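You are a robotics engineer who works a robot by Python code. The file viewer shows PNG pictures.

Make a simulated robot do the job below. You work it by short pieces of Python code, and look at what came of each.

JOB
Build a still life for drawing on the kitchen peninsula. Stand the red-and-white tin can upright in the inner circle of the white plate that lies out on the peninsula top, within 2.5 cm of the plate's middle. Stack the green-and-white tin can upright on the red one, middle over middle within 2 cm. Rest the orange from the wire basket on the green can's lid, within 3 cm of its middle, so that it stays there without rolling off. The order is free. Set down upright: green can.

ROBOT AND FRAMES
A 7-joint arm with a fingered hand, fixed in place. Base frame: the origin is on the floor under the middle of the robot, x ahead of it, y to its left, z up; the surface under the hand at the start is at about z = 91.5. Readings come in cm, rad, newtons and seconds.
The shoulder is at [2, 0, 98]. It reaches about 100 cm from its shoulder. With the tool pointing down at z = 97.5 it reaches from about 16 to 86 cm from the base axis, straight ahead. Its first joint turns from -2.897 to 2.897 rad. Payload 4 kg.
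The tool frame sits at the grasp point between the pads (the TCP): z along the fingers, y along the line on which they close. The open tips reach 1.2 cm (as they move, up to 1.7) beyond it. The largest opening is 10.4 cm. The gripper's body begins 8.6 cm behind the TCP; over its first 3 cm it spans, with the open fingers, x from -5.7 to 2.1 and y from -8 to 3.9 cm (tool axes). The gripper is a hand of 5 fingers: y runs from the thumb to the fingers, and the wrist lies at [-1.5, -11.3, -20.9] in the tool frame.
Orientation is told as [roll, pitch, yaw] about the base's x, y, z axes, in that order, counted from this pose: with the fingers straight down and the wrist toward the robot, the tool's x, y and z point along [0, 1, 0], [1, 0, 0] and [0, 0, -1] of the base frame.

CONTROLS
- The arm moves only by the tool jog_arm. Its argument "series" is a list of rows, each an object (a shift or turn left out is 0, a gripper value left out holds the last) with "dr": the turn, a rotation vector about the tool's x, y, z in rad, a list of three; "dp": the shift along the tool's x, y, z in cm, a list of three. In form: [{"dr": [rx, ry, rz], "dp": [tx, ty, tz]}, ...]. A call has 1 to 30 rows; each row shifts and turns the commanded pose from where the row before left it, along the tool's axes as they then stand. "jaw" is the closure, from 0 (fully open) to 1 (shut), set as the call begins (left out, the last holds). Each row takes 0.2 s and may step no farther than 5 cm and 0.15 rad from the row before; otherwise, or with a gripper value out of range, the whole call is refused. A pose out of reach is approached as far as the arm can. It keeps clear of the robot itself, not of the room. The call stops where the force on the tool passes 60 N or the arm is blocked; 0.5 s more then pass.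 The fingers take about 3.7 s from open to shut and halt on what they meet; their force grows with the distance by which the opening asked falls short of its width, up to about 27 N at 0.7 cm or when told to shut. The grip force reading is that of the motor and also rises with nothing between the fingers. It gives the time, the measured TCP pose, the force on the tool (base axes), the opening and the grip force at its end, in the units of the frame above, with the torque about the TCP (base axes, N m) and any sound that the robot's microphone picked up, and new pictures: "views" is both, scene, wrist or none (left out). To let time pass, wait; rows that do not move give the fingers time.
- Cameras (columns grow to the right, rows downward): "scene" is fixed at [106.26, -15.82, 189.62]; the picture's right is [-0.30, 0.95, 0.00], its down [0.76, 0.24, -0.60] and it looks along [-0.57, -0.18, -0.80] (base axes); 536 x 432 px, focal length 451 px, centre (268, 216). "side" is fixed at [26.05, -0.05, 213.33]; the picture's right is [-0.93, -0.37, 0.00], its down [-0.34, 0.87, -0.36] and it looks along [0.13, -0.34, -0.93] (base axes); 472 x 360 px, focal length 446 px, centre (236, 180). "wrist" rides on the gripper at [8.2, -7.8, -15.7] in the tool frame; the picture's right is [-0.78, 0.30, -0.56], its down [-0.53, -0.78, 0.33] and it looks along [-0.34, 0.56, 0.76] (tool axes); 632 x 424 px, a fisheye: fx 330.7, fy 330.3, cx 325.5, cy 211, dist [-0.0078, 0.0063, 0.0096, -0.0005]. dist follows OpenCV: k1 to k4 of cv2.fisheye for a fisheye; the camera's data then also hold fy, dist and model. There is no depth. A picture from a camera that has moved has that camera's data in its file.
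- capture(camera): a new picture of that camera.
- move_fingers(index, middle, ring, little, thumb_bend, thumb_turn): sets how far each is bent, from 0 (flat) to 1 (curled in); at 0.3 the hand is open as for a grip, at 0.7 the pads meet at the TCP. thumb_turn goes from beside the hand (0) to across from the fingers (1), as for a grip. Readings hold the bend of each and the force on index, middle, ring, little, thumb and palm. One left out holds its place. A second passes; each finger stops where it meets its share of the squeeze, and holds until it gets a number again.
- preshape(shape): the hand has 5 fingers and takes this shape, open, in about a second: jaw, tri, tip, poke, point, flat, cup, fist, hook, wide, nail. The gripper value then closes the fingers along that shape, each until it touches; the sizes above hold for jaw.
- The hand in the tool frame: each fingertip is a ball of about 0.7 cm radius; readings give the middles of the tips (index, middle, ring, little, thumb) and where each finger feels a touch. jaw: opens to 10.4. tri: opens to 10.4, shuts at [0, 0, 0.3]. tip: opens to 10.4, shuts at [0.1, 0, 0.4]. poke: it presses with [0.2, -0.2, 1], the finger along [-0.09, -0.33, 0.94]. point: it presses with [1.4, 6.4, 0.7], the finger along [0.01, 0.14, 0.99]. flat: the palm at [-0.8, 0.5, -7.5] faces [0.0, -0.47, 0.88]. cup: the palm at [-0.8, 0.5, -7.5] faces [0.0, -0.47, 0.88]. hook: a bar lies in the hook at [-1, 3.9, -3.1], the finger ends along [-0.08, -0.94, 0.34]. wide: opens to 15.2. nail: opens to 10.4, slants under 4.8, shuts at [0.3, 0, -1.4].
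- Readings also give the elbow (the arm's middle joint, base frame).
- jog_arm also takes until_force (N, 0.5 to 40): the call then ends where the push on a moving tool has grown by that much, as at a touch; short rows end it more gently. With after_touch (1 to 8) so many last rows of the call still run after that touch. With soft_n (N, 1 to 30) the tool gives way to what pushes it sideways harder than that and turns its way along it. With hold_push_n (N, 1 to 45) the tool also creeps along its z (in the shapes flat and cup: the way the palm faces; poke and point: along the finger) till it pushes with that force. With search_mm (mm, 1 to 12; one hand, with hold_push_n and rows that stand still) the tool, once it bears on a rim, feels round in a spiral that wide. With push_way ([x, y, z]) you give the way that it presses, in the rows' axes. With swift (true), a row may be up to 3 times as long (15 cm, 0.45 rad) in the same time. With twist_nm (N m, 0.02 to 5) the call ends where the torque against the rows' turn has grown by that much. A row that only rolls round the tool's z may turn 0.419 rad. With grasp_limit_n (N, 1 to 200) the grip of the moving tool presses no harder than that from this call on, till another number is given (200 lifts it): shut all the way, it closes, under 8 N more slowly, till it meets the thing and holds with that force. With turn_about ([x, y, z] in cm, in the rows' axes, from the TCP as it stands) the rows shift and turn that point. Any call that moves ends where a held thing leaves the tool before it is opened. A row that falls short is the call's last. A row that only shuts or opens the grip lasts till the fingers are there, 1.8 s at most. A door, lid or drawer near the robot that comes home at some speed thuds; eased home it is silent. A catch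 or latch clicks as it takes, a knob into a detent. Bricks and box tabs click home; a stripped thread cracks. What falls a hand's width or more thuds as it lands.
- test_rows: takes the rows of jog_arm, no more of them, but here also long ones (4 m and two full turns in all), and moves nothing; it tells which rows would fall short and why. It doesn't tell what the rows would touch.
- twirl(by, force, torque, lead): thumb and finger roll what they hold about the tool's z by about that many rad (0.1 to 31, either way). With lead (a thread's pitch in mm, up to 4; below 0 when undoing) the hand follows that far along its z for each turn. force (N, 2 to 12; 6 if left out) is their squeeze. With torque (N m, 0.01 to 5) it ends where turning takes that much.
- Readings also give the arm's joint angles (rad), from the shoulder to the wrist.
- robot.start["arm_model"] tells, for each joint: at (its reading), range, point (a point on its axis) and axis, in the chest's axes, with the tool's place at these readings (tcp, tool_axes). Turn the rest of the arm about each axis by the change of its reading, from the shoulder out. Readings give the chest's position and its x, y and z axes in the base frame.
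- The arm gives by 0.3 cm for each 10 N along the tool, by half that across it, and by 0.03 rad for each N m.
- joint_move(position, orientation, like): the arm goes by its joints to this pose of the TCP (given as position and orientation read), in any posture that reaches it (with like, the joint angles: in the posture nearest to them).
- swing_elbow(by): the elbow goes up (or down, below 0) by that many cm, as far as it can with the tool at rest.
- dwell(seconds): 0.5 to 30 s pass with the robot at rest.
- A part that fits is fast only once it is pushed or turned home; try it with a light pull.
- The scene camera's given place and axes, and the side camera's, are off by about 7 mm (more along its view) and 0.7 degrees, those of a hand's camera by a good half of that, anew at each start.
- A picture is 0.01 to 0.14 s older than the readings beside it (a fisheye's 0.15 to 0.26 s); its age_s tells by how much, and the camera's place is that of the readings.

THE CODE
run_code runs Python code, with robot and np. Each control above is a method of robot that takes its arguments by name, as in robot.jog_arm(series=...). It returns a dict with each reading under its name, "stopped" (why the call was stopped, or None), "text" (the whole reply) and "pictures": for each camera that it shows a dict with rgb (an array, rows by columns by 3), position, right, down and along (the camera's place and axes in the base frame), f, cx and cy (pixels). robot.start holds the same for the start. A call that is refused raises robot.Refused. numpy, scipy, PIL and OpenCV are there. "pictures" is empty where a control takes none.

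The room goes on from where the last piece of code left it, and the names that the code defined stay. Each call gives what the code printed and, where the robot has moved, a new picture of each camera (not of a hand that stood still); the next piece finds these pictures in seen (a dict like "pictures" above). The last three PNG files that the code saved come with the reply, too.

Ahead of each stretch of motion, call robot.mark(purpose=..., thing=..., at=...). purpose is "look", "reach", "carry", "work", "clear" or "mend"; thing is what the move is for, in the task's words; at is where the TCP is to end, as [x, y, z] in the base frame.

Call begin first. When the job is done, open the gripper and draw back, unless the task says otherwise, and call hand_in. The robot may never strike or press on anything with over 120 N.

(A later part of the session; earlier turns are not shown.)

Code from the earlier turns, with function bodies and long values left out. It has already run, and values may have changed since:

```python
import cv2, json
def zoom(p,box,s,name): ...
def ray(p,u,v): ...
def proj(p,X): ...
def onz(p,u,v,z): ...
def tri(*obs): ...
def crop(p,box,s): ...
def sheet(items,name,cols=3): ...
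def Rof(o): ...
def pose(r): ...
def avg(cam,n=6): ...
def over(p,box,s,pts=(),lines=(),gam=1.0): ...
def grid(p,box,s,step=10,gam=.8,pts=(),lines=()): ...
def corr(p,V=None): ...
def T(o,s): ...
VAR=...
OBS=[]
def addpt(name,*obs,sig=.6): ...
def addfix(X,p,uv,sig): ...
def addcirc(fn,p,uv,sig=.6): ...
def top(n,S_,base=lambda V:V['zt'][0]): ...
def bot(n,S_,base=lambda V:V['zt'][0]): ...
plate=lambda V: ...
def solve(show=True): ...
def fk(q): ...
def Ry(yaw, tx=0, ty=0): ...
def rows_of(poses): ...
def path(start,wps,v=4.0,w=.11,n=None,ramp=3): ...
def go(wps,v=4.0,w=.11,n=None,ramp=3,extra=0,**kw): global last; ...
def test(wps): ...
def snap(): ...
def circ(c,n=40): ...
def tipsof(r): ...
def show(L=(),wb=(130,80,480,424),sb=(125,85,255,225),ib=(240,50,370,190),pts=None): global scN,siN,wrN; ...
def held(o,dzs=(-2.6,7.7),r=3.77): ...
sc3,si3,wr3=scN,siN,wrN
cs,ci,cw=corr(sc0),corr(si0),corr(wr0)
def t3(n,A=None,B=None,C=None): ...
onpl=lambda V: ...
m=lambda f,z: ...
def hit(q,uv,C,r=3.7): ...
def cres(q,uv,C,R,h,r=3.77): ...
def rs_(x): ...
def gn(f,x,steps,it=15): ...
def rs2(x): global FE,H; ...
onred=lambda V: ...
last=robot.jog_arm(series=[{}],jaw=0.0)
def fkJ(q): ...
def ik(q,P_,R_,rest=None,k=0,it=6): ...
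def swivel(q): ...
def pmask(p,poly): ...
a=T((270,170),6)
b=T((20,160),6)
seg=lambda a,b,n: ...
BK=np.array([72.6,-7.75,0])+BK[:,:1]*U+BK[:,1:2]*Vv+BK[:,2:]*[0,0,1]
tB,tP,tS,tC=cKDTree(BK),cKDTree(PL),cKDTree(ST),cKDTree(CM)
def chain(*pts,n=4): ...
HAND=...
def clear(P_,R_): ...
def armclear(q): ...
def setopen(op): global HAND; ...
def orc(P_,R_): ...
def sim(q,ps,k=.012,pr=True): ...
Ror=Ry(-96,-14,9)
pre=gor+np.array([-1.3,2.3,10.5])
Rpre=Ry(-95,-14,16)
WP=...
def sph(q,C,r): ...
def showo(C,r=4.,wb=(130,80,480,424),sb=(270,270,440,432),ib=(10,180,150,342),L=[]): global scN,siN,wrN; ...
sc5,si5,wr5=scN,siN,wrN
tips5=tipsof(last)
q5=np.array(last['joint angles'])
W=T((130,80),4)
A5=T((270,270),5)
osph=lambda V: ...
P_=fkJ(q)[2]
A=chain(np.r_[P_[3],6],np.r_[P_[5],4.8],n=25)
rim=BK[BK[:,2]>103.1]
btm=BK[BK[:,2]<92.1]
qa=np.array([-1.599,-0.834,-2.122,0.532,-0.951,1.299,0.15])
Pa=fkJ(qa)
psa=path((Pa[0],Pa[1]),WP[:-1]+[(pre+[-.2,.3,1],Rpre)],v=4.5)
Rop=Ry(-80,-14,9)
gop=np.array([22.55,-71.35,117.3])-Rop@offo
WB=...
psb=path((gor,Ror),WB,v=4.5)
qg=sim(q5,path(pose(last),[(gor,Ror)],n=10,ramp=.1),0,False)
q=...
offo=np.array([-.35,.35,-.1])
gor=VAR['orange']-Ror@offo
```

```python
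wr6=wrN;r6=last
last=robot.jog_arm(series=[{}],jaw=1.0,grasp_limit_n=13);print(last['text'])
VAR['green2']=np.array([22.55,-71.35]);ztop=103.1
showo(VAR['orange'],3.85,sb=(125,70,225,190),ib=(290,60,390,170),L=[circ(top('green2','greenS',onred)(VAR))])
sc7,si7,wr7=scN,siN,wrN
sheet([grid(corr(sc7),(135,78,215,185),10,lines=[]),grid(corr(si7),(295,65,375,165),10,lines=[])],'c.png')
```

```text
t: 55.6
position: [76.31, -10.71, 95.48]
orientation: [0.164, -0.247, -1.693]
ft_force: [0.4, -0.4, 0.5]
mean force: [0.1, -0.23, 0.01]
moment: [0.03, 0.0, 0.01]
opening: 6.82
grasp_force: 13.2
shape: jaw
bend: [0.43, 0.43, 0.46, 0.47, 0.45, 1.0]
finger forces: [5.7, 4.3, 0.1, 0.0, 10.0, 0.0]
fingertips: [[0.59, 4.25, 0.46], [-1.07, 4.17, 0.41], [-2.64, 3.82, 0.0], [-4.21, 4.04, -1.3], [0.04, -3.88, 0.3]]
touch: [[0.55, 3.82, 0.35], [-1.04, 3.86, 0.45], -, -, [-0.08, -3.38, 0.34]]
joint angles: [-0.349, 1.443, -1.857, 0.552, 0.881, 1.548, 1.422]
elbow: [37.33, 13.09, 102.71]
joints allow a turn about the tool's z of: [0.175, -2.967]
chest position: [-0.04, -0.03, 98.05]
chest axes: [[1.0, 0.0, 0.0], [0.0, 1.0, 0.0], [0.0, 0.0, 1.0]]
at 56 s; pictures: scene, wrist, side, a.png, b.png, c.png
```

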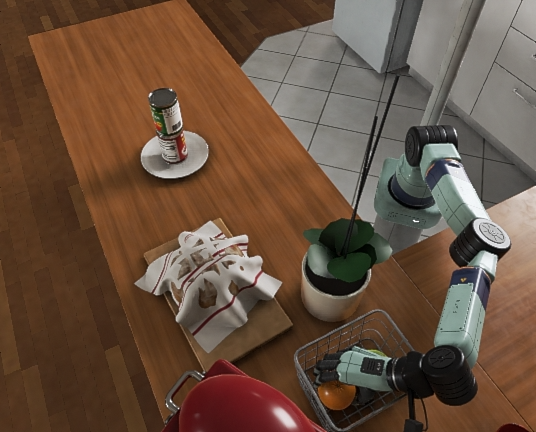

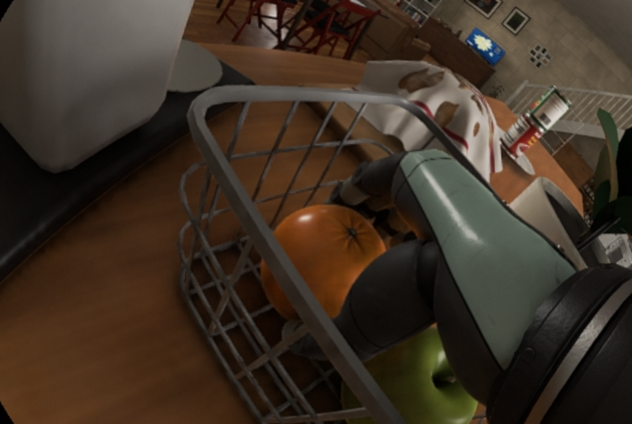

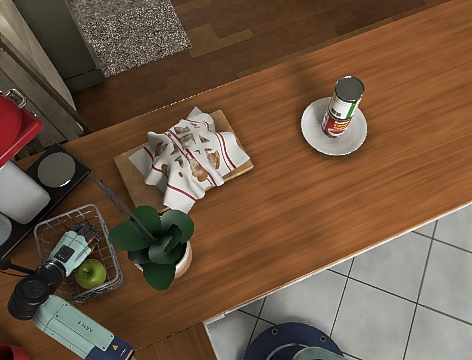

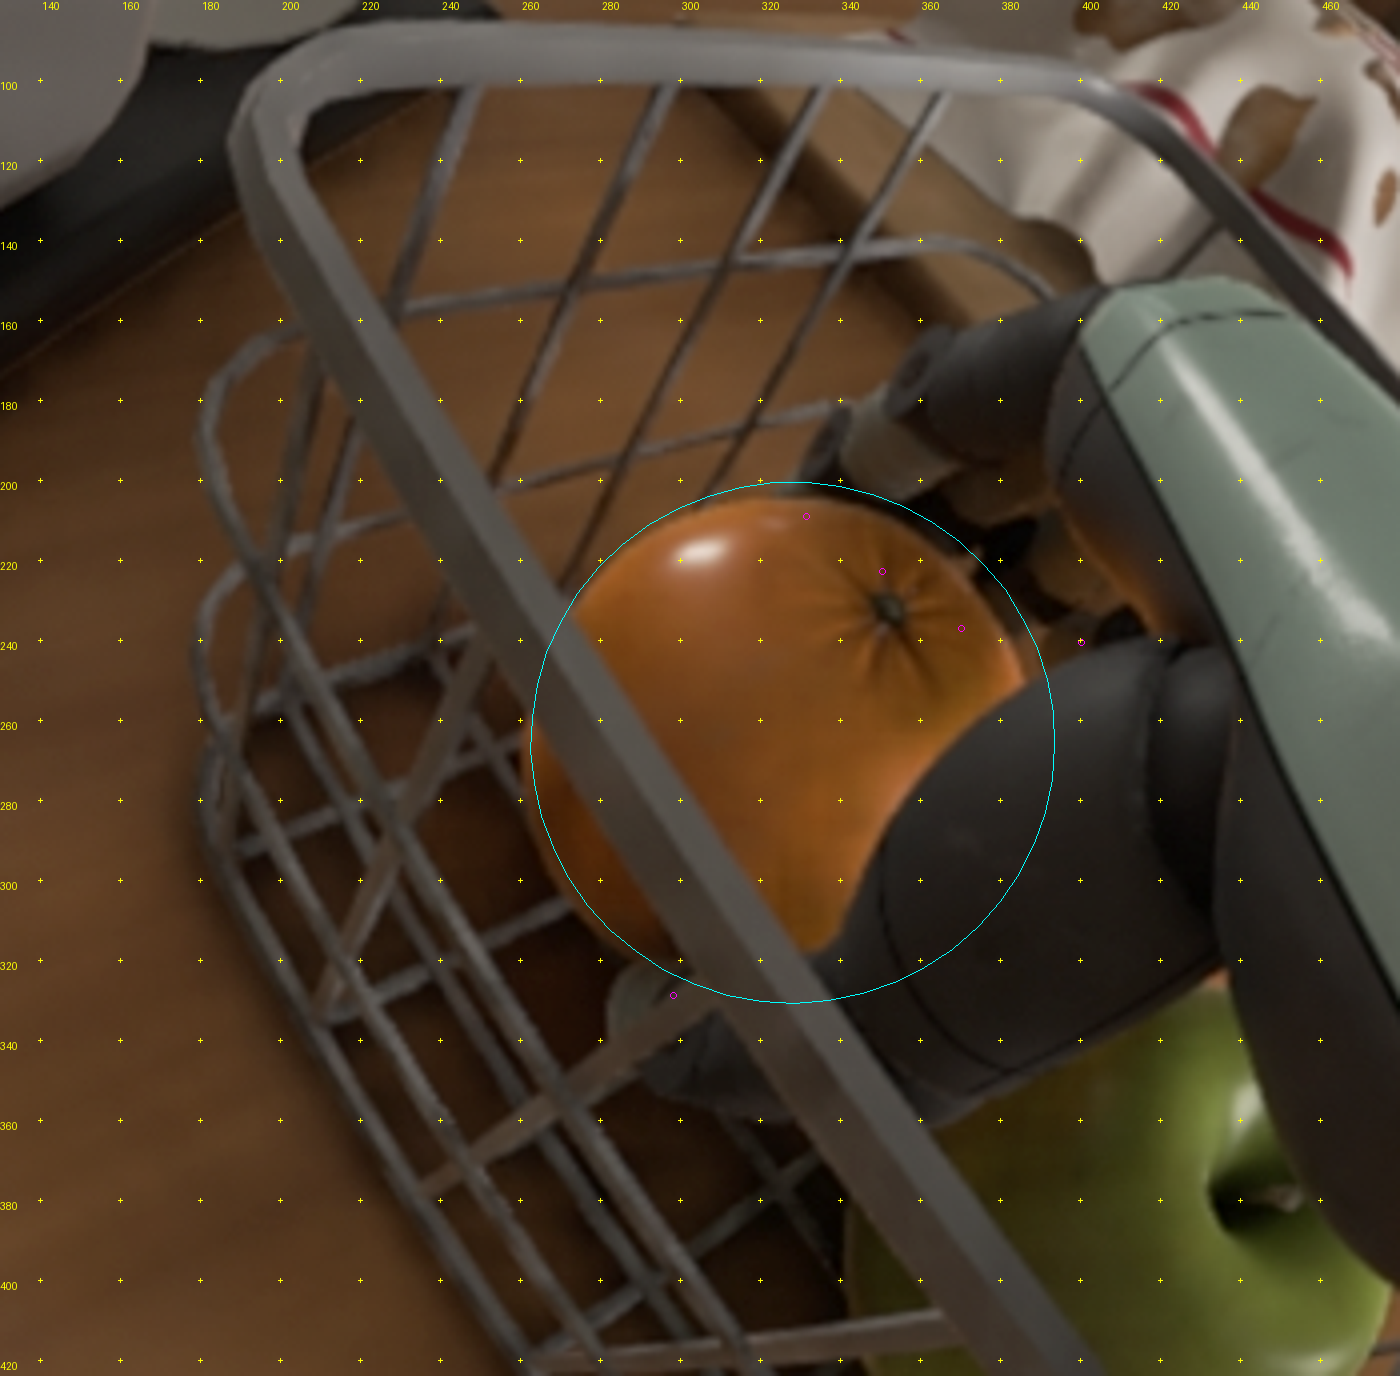

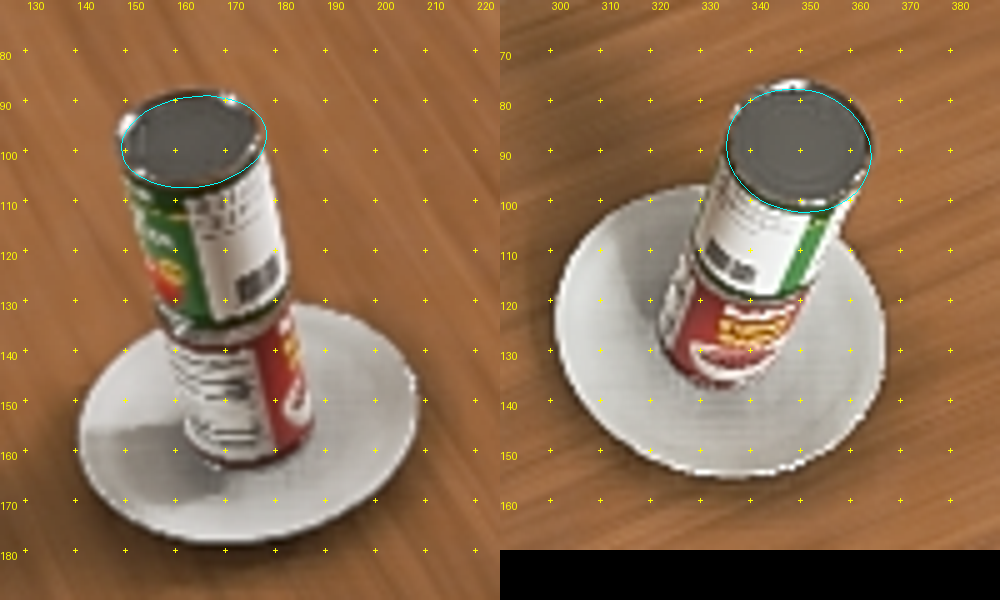

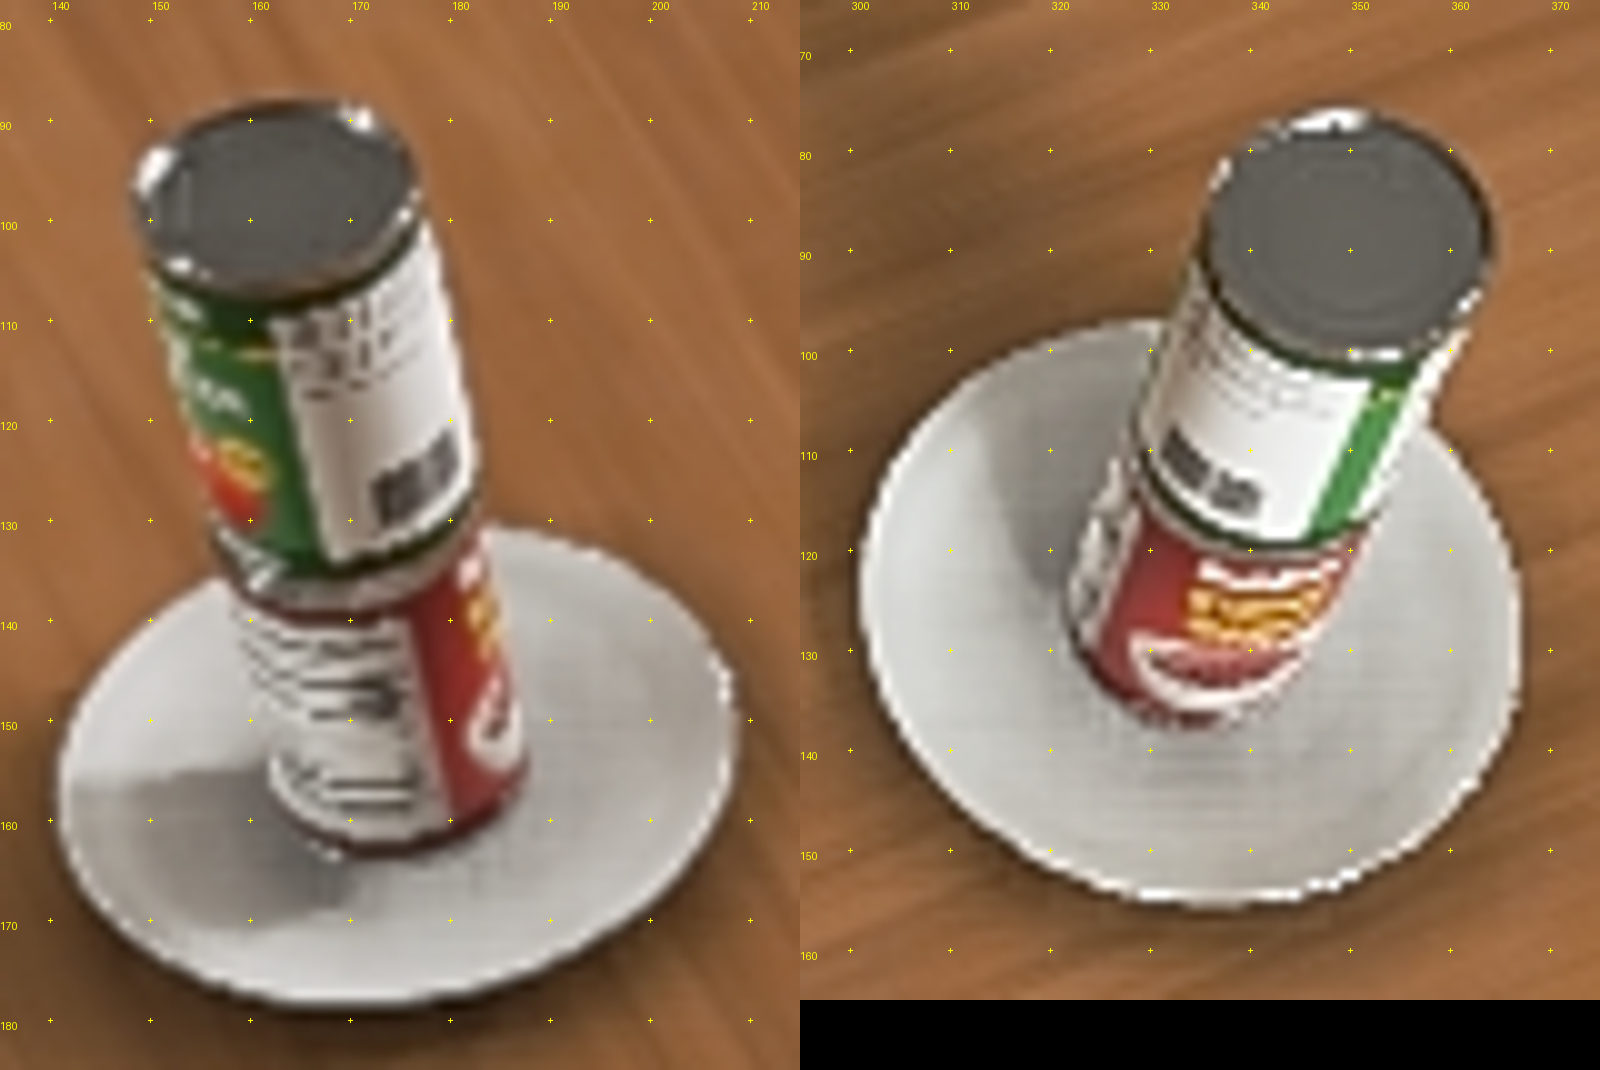

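```python
p,R=pose(last);offo=np.array([-.22,.25,0.]);zo=p[2]
Rop=Ry(-80,-14,9);gop=np.array([22.55,-71.45,117.3])-Rop@offo
robot.mark(purpose='carry',thing='orange',at=gop.round(1).tolist())
go([(p+[-.6,1.1,5],Ry(-95.5,-14,12)),(pre+[-.4,.6,2.8],Rpre)],v=2.8,ramp=2)
ff=last['finger forces']
if not last['stopped'] and ff[4]>6 and ff[0]>2 and ff[1]>2 and abs(last['opening']-6.82)<.5:
    WB=[([69,-.5,116.5],Ry(-91,-14,16)),([56,4,121.5],Ry(-86,-14,14)),([40,-4,123],Ry(-80,-14,11)),([30,-28,123.5],Ry(-80,-14,9)),([24.5,-60,122.5],Rop),(gop+[0,0,1.8],Rop)]
    go(WB,n=30,ramp=4)
p,R=pose(last)
showo(p+R@offo,3.85,sb=(105,20,245,190),ib=(280,20,420,170),L=[circ([22.55,-71.45,113.6,3.77])])
```

```text
7 rows
t: 57.6
position: [74.62, -7.61, 109.15]
orientation: [0.282, -0.239, -1.695]
ft_force: [-0.6, 0.4, -2.0]
moment: [-0.01, 0.03, 0.02]
opening: 6.62
grasp_force: 12.7
shape: jaw
bend: [0.43, 0.43, 0.46, 0.47, 0.46, 1.0]
finger forces: [5.5, 4.4, 0.2, 0.0, 10.7, 0.1]
fingertips: [[0.6, 4.26, 0.4], [-1.07, 4.17, 0.41], [-2.64, 3.82, 0.0], [-4.21, 4.04, -1.3], [0.04, -3.88, 0.3]]
touch: [[0.48, 3.83, 0.39], [-0.97, 3.66, 0.45], -, -, [-0.08, -3.33, 0.37]]
joint angles: [-0.4, 1.264, -1.915, 0.529, 0.845, 1.604, 1.388]
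elbow: [35.28, 14.41, 109.49]
joints allow a turn about the tool's z of: [0.175, -2.967]
chest position: [-0.04, -0.03, 98.05]
chest axes: [[1.0, 0.0, 0.0], [0.0, 1.0, 0.0], [0.0, 0.0, 1.0]]
30 rows
t: 64.2
position: [22.91, -71.35, 119.13]
orientation: [0.159, -0.243, -1.411]
ft_force: [0.0, 0.4, -2.5]
moment: [0.05, -0.01, -0.01]
opening: 6.52
grasp_force: 12.6
shape: jaw
bend: [0.43, 0.43, 0.47, 0.47, 0.47, 1.0]
finger forces: [5.9, 4.6, 0.2, 0.0, 10.8, 0.1]
fingertips: [[0.43, 4.2, 0.38], [-1.07, 4.17, 0.41], [-2.64, 3.82, 0.0], [-4.21, 4.04, -1.3], [0.04, -3.88, 0.3]]
touch: [[0.39, 3.79, 0.42], [-0.87, 3.66, 0.29], -, -, [0.0, -3.38, 0.3]]
joint angles: [-1.368, -0.735, -2.066, 0.834, -0.864, 0.956, 0.454]
elbow: [-3.39, -24.8, 126.2]
joints allow a turn about the tool's z of: [1.047, -1.047]
chest position: [-0.04, -0.04, 98.05]
chest axes: [[1.0, 0.0, 0.0], [0.0, 1.0, 0.0], [0.0, 0.0, 1.0]]
at 64 s; pictures: scene, wrist, side, a.png, b.png
```

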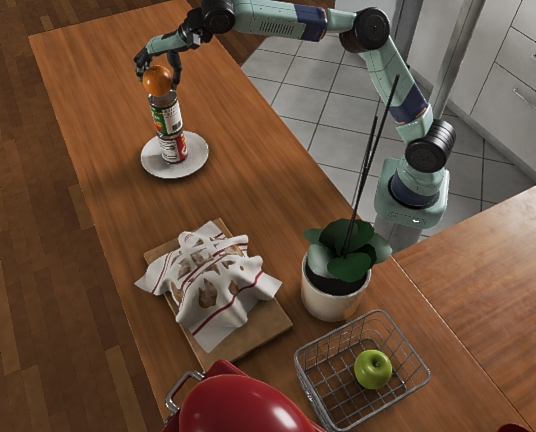

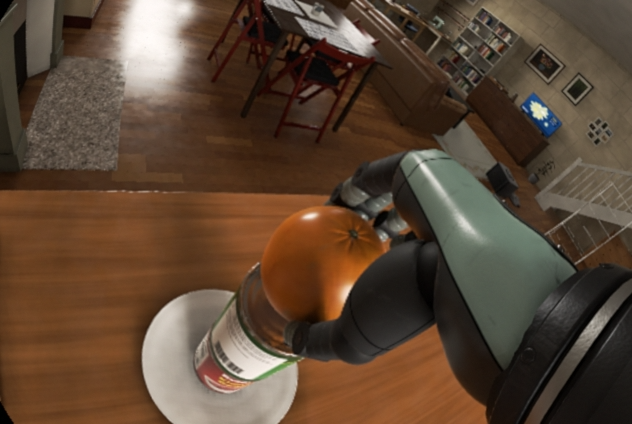

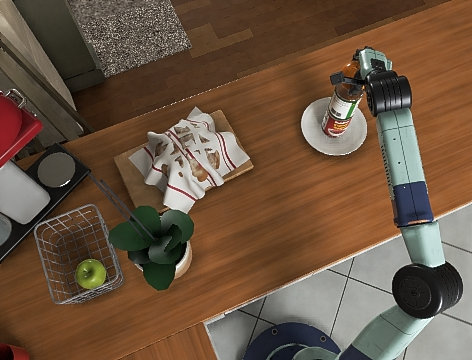

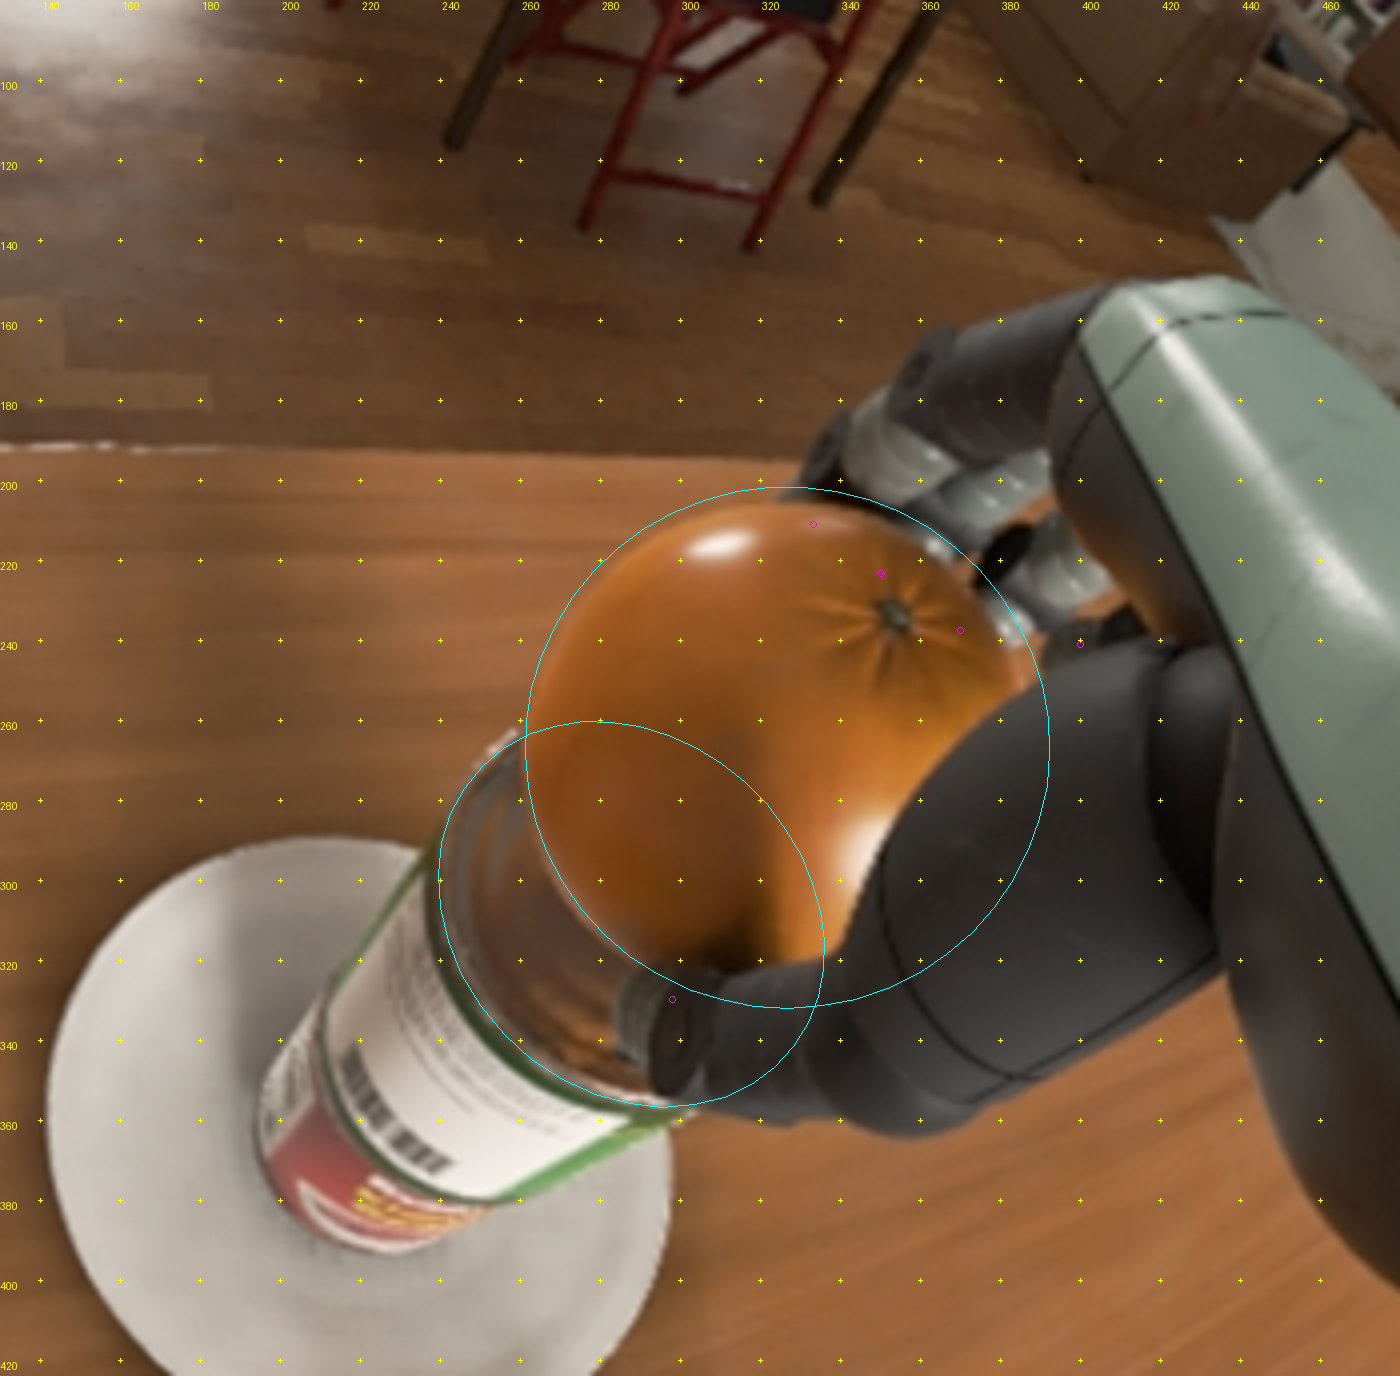

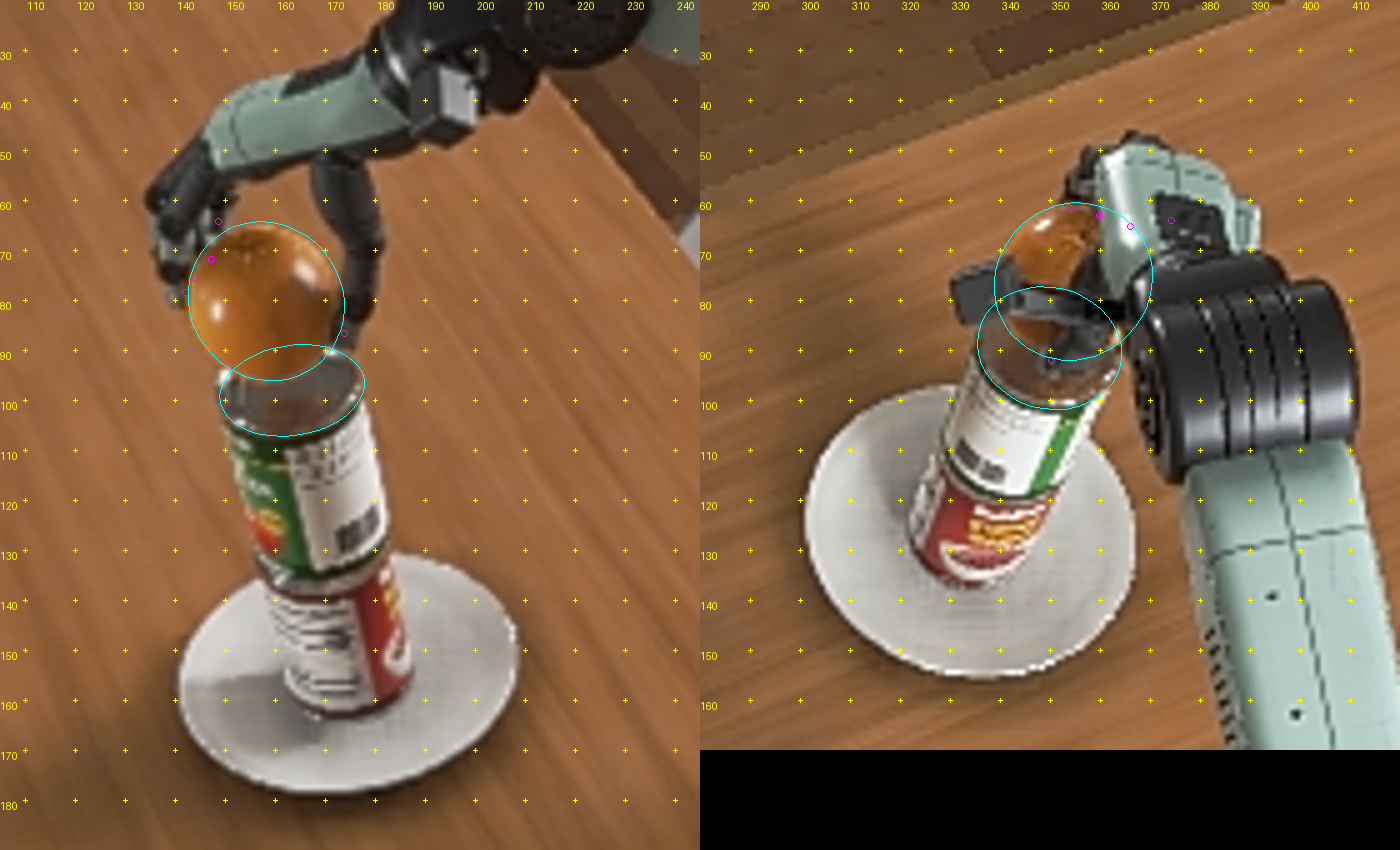

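```python
go([(gop+[0,0,-.9],Rop)],n=13,ramp=1,until_force=2.8)
p,R=pose(last)
showo(p+R@offo,3.8,sb=(105,20,245,190),ib=(280,20,420,170),L=[circ([22.55,-71.45,113.6,3.77])])
```

```text
13 rows
t: 66.8
position: [22.72, -71.12, 117.52]
orientation: [0.161, -0.245, -1.412]
ft_force: [0.4, -0.3, -0.6]
moment: [0.03, 0.03, 0.0]
opening: 6.55
grasp_force: 12.8
shape: jaw
bend: [0.43, 0.43, 0.47, 0.47, 0.47, 0.99]
finger forces: [6.2, 4.4, 0.0, 0.0, 10.6, 0.0]
fingertips: [[0.43, 4.2, 0.38], [-1.07, 4.17, 0.41], [-2.7, 3.67, -0.07], [-4.21, 4.04, -1.3], [0.04, -3.88, 0.3]]
touch: [[0.35, 3.78, 0.39], [-0.9, 3.7, 0.33], -, -, [0.06, -3.44, 0.26]]
joint angles: [-1.332, -0.724, -2.065, 0.908, -0.869, 0.908, 0.483]
elbow: [-4.03, -24.92, 126.41]
joints allow a turn about the tool's z of: [1.047, -1.047]
chest position: [-0.04, -0.03, 98.05]
chest axes: [[1.0, 0.0, 0.0], [0.0, 1.0, 0.0], [0.0, 0.0, 1.0]]
stopped in row 11: the force on the tool changed by as much as was asked; the commanded pose now lies on the row's line, as far along as the tool got
at 67 s; pictures: scene, wrist, side, a.png, b.png
```

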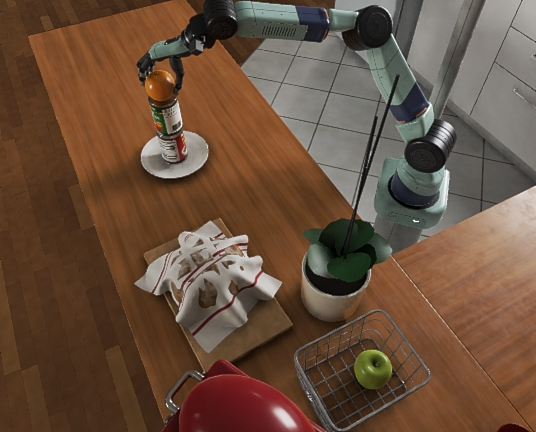

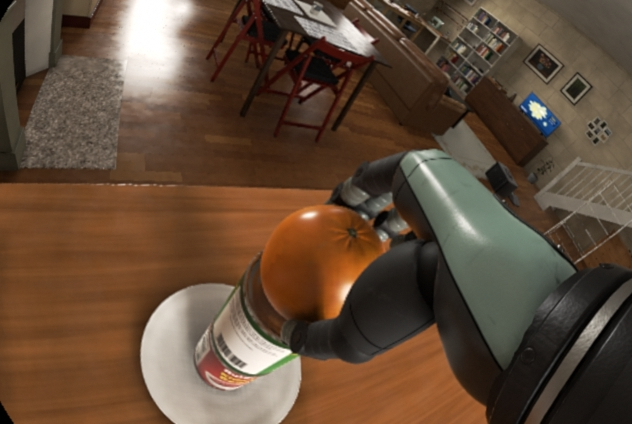

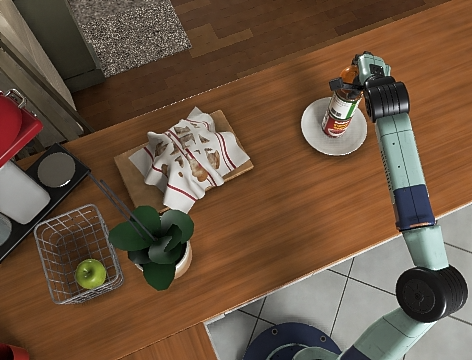

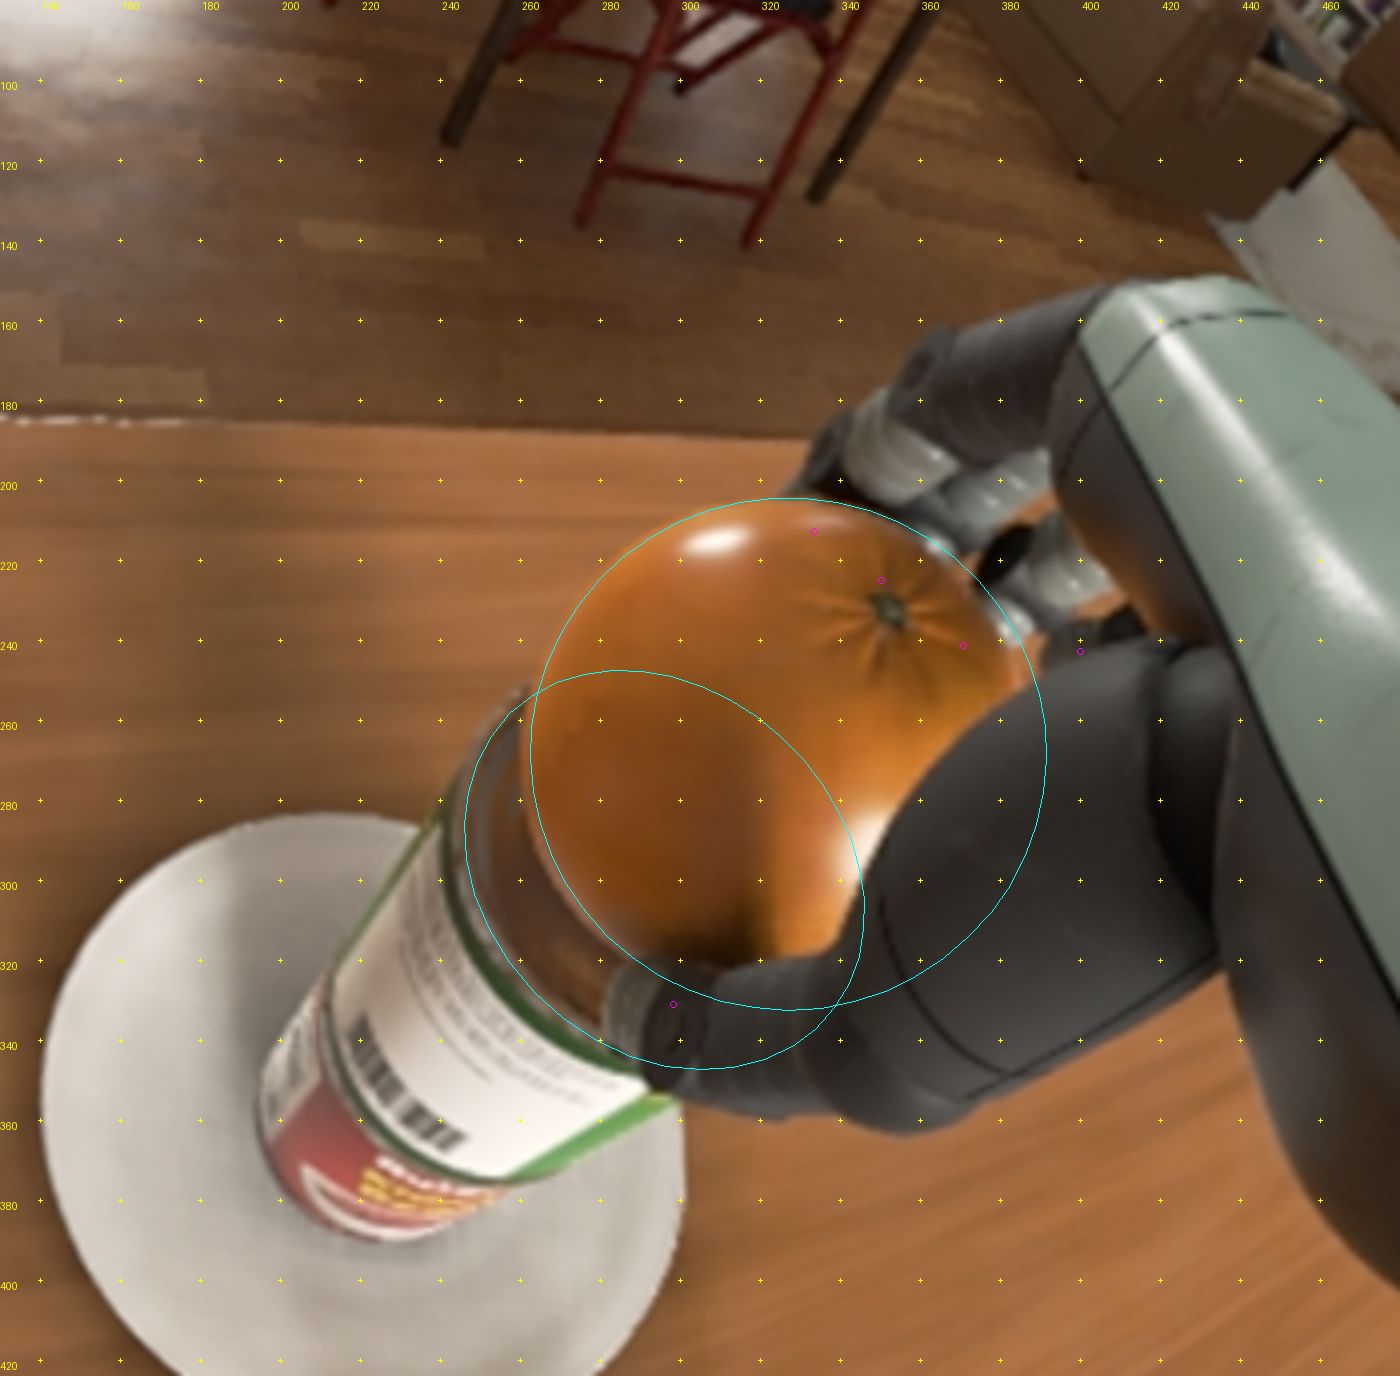

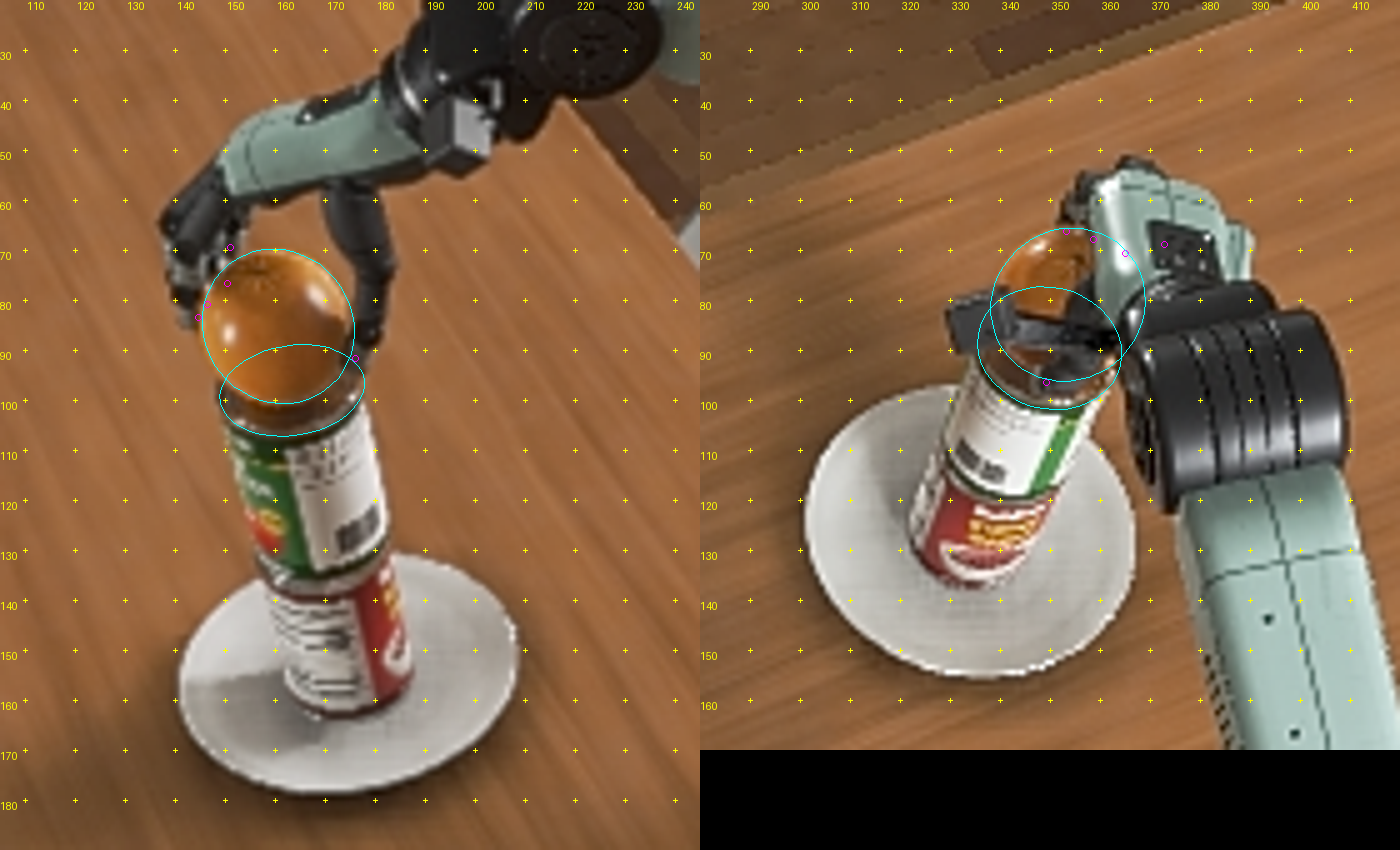

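```python
robot.mark(purpose='clear',thing='orange',at=[20.5,-52,128])
last=robot.jog_arm(series=[{}]*4,jaw=0.22);print(last['text'])
p,R=pose(last);Co=p+R@offo
showo(Co,3.8,sb=(105,20,245,190),ib=(280,20,420,170),L=[circ([22.55,-71.45,113.6,3.77])])
```

```text
t: 68.3
position: [22.72, -71.12, 117.52]
orientation: [0.161, -0.245, -1.412]
ft_force: [-0.2, 0.5, 0.5]
mean force: [0.12, 0.05, -0.26]
moment: [-0.03, 0.04, 0.01]
opening: 8.2
grasp_force: 0.1
shape: jaw
bend: [0.39, 0.39, 0.39, 0.39, 0.38, 0.98]
finger forces: [0.0, 0.0, 0.0, 0.0, 0.0, 0.0]
fingertips: [[0.56, 4.83, 0.35], [-1.08, 4.87, 0.47], [-2.64, 4.78, 0.06], [-4.28, 4.87, -1.52], [0.08, -4.86, 0.31]]
joint angles: [-1.332, -0.724, -2.065, 0.908, -0.869, 0.908, 0.483]
elbow: [-4.03, -24.92, 126.41]
joints allow a turn about the tool's z of: [1.047, -1.047]
chest position: [-0.04, -0.03, 98.05]
chest axes: [[1.0, 0.0, 0.0], [0.0, 1.0, 0.0], [0.0, 0.0, 1.0]]
at 68 s; pictures: scene, wrist, side, a.png, b.png
```

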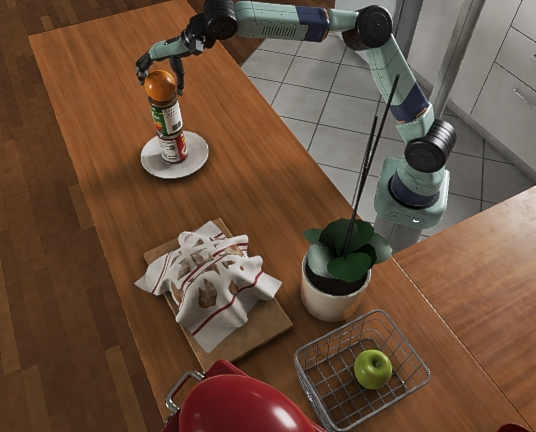

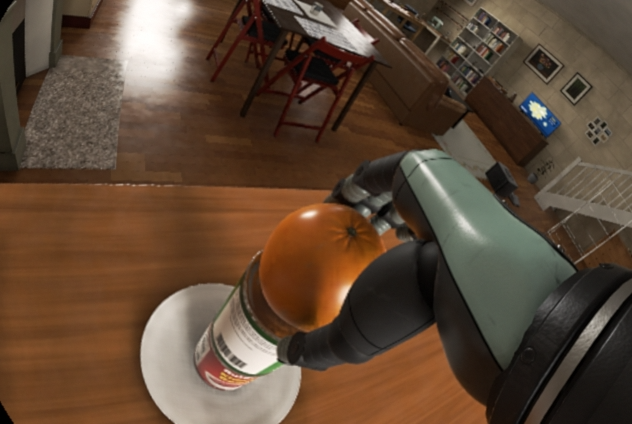

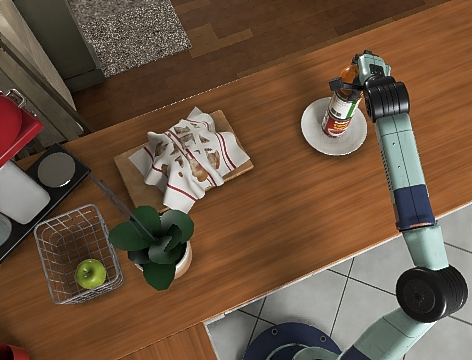

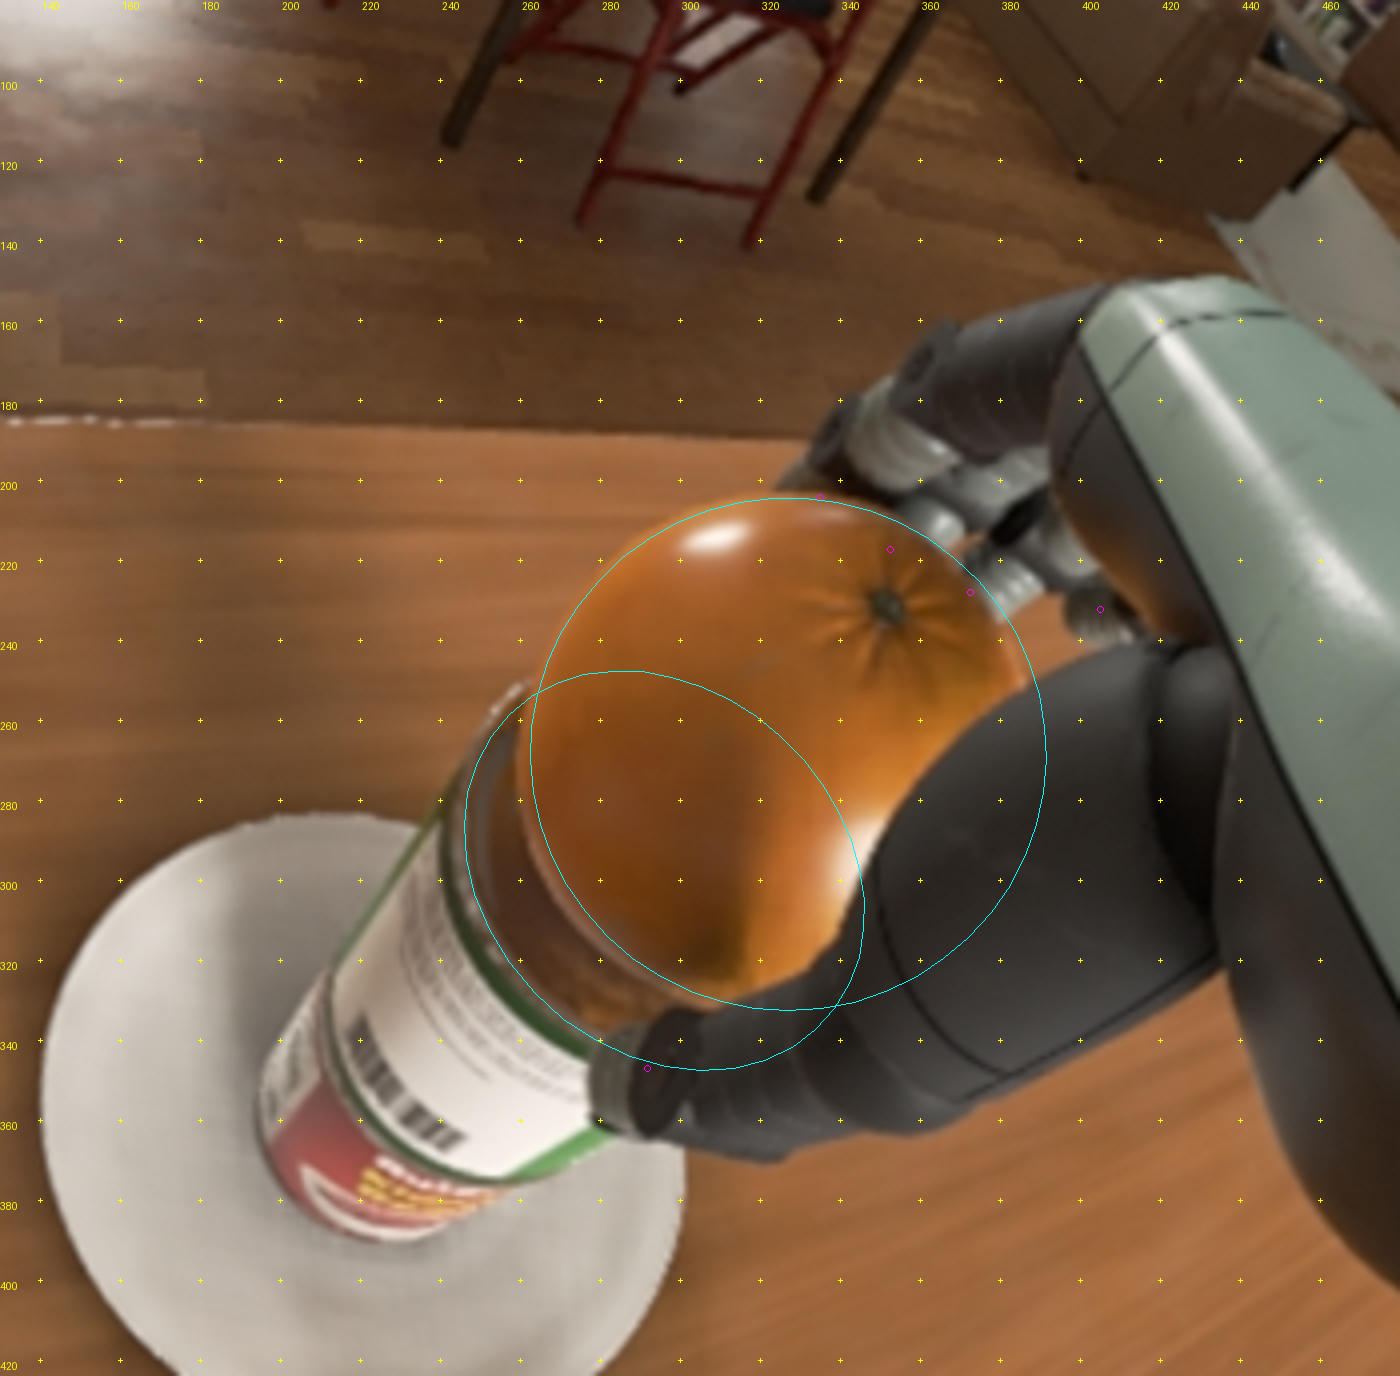

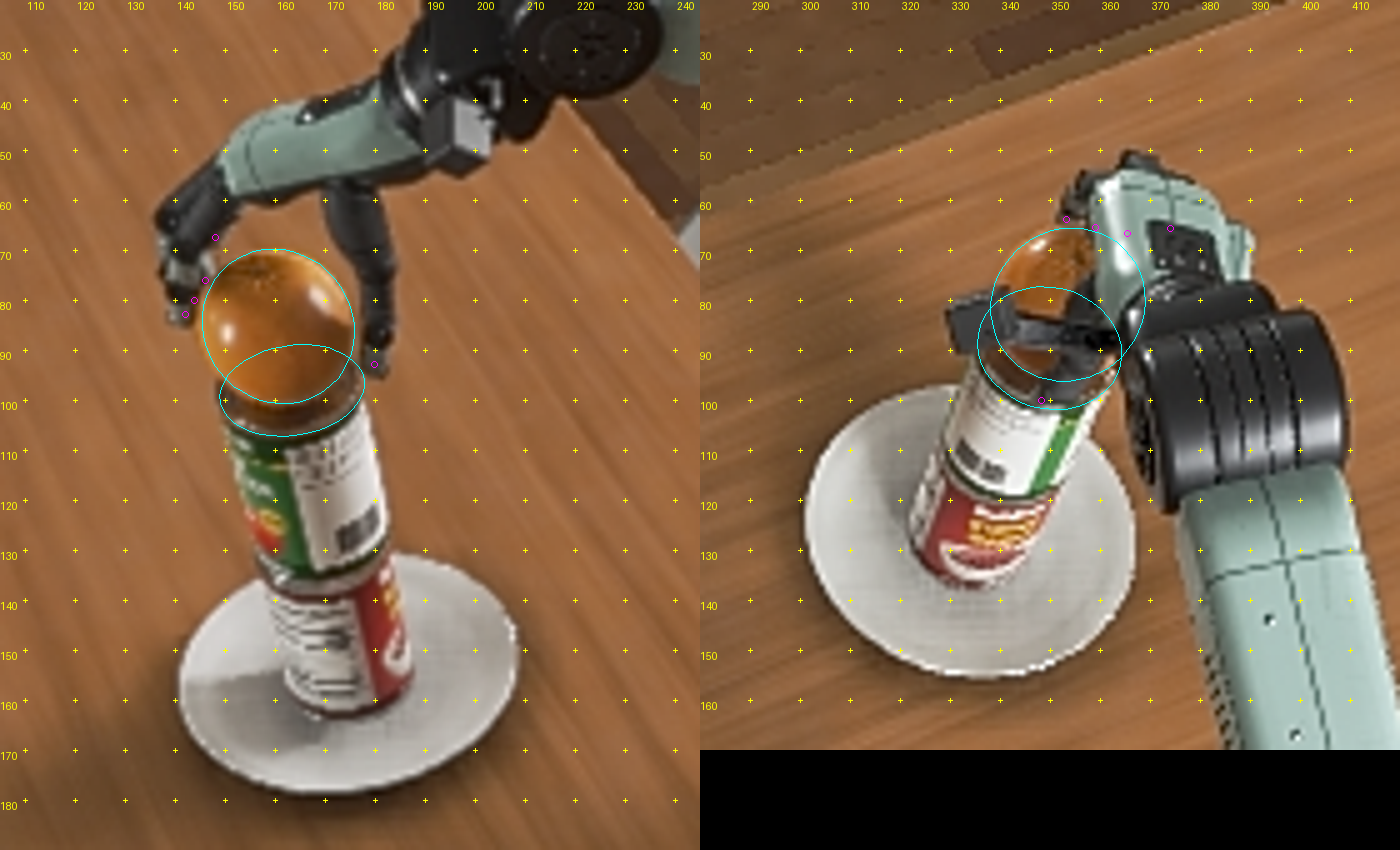

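```python
wA=wrN
last=robot.jog_arm(series=[{}],jaw=0.0);print(last['text'])
wB=avg('wrist',4)
def stem(w):
    g=cv2.GaussianBlur(w['rgb'][215:250,335:368,0].astype(float),(0,0),1.5);m=np.clip(np.percentile(g,8)-g,0,None);yy,xx=np.mgrid[215:250,335:368];return (m*xx).sum()/m.sum(),(m*yy).sum()/m.sum()
print(stem(wA),stem(wB))
p,R=pose(last);setopen(10.4)
WR=[(p-R[:,2]*4,Rop),(p-R[:,2]*8.5,Rop),([20.5,-52,128],Rop)]
pp=path(pose(last),WR,v=3.2)
print([round(float((np.linalg.norm(P_+HAND[:,:3]@R_.T-Co,axis=1)-HAND[:,3]-3.9).min()),1) for P_,R_ in pp])
print(robot.test_rows(series=rows_of(pp))['text'])
```

```text
t: 69.5
position: [22.72, -71.12, 117.52]
orientation: [0.161, -0.245, -1.412]
ft_force: [0.0, -0.7, 0.6]
mean force: [0.27, 0.18, -0.11]
moment: [0.03, -0.03, -0.01]
opening: 9.83
grasp_force: 0.0
shape: jaw
bend: [0.3, 0.3, 0.3, 0.3, 0.34, 0.97]
finger forces: [0.0, 0.0, 0.0, 0.0, 0.0, 0.1]
fingertips: [[0.7, 5.89, 0.29], [-1.03, 5.92, 0.4], [-2.69, 6.0, -0.04], [-4.34, 5.72, -1.88], [-0.03, -5.87, 0.11]]
joint angles: [-1.332, -0.724, -2.065, 0.908, -0.869, 0.908, 0.483]
elbow: [-4.03, -24.92, 126.41]
joints allow a turn about the tool's z of: [1.047, -1.047]
chest position: [-0.04, -0.03, 98.05]
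chest axes: [[1.0, 0.0, 0.0], [0.0, 1.0, 0.0], [0.0, 0.0, 1.0]]
(np.float64(351.35312588698446), np.float64(231.62716688901799)) (np.float64(351.40696096226026), np.float64(231.5503843999903))
[0.9, 1.0, 1.4, 2.9, 5.2, 5.8, 6.5, 7.7, 9.4, 11.2, 12.5, 13.1]
every row is in reach
fingertips at the last pose, as now bent (base frame): [[22.1, -57.7, 129.2], [20.5, -58.1, 128.9], [18.9, -58.4, 129.0], [16.9, -58.0, 130.5], [19.8, -46.5, 126.5]]
at 70 s; pictures: scene, wrist, side
```

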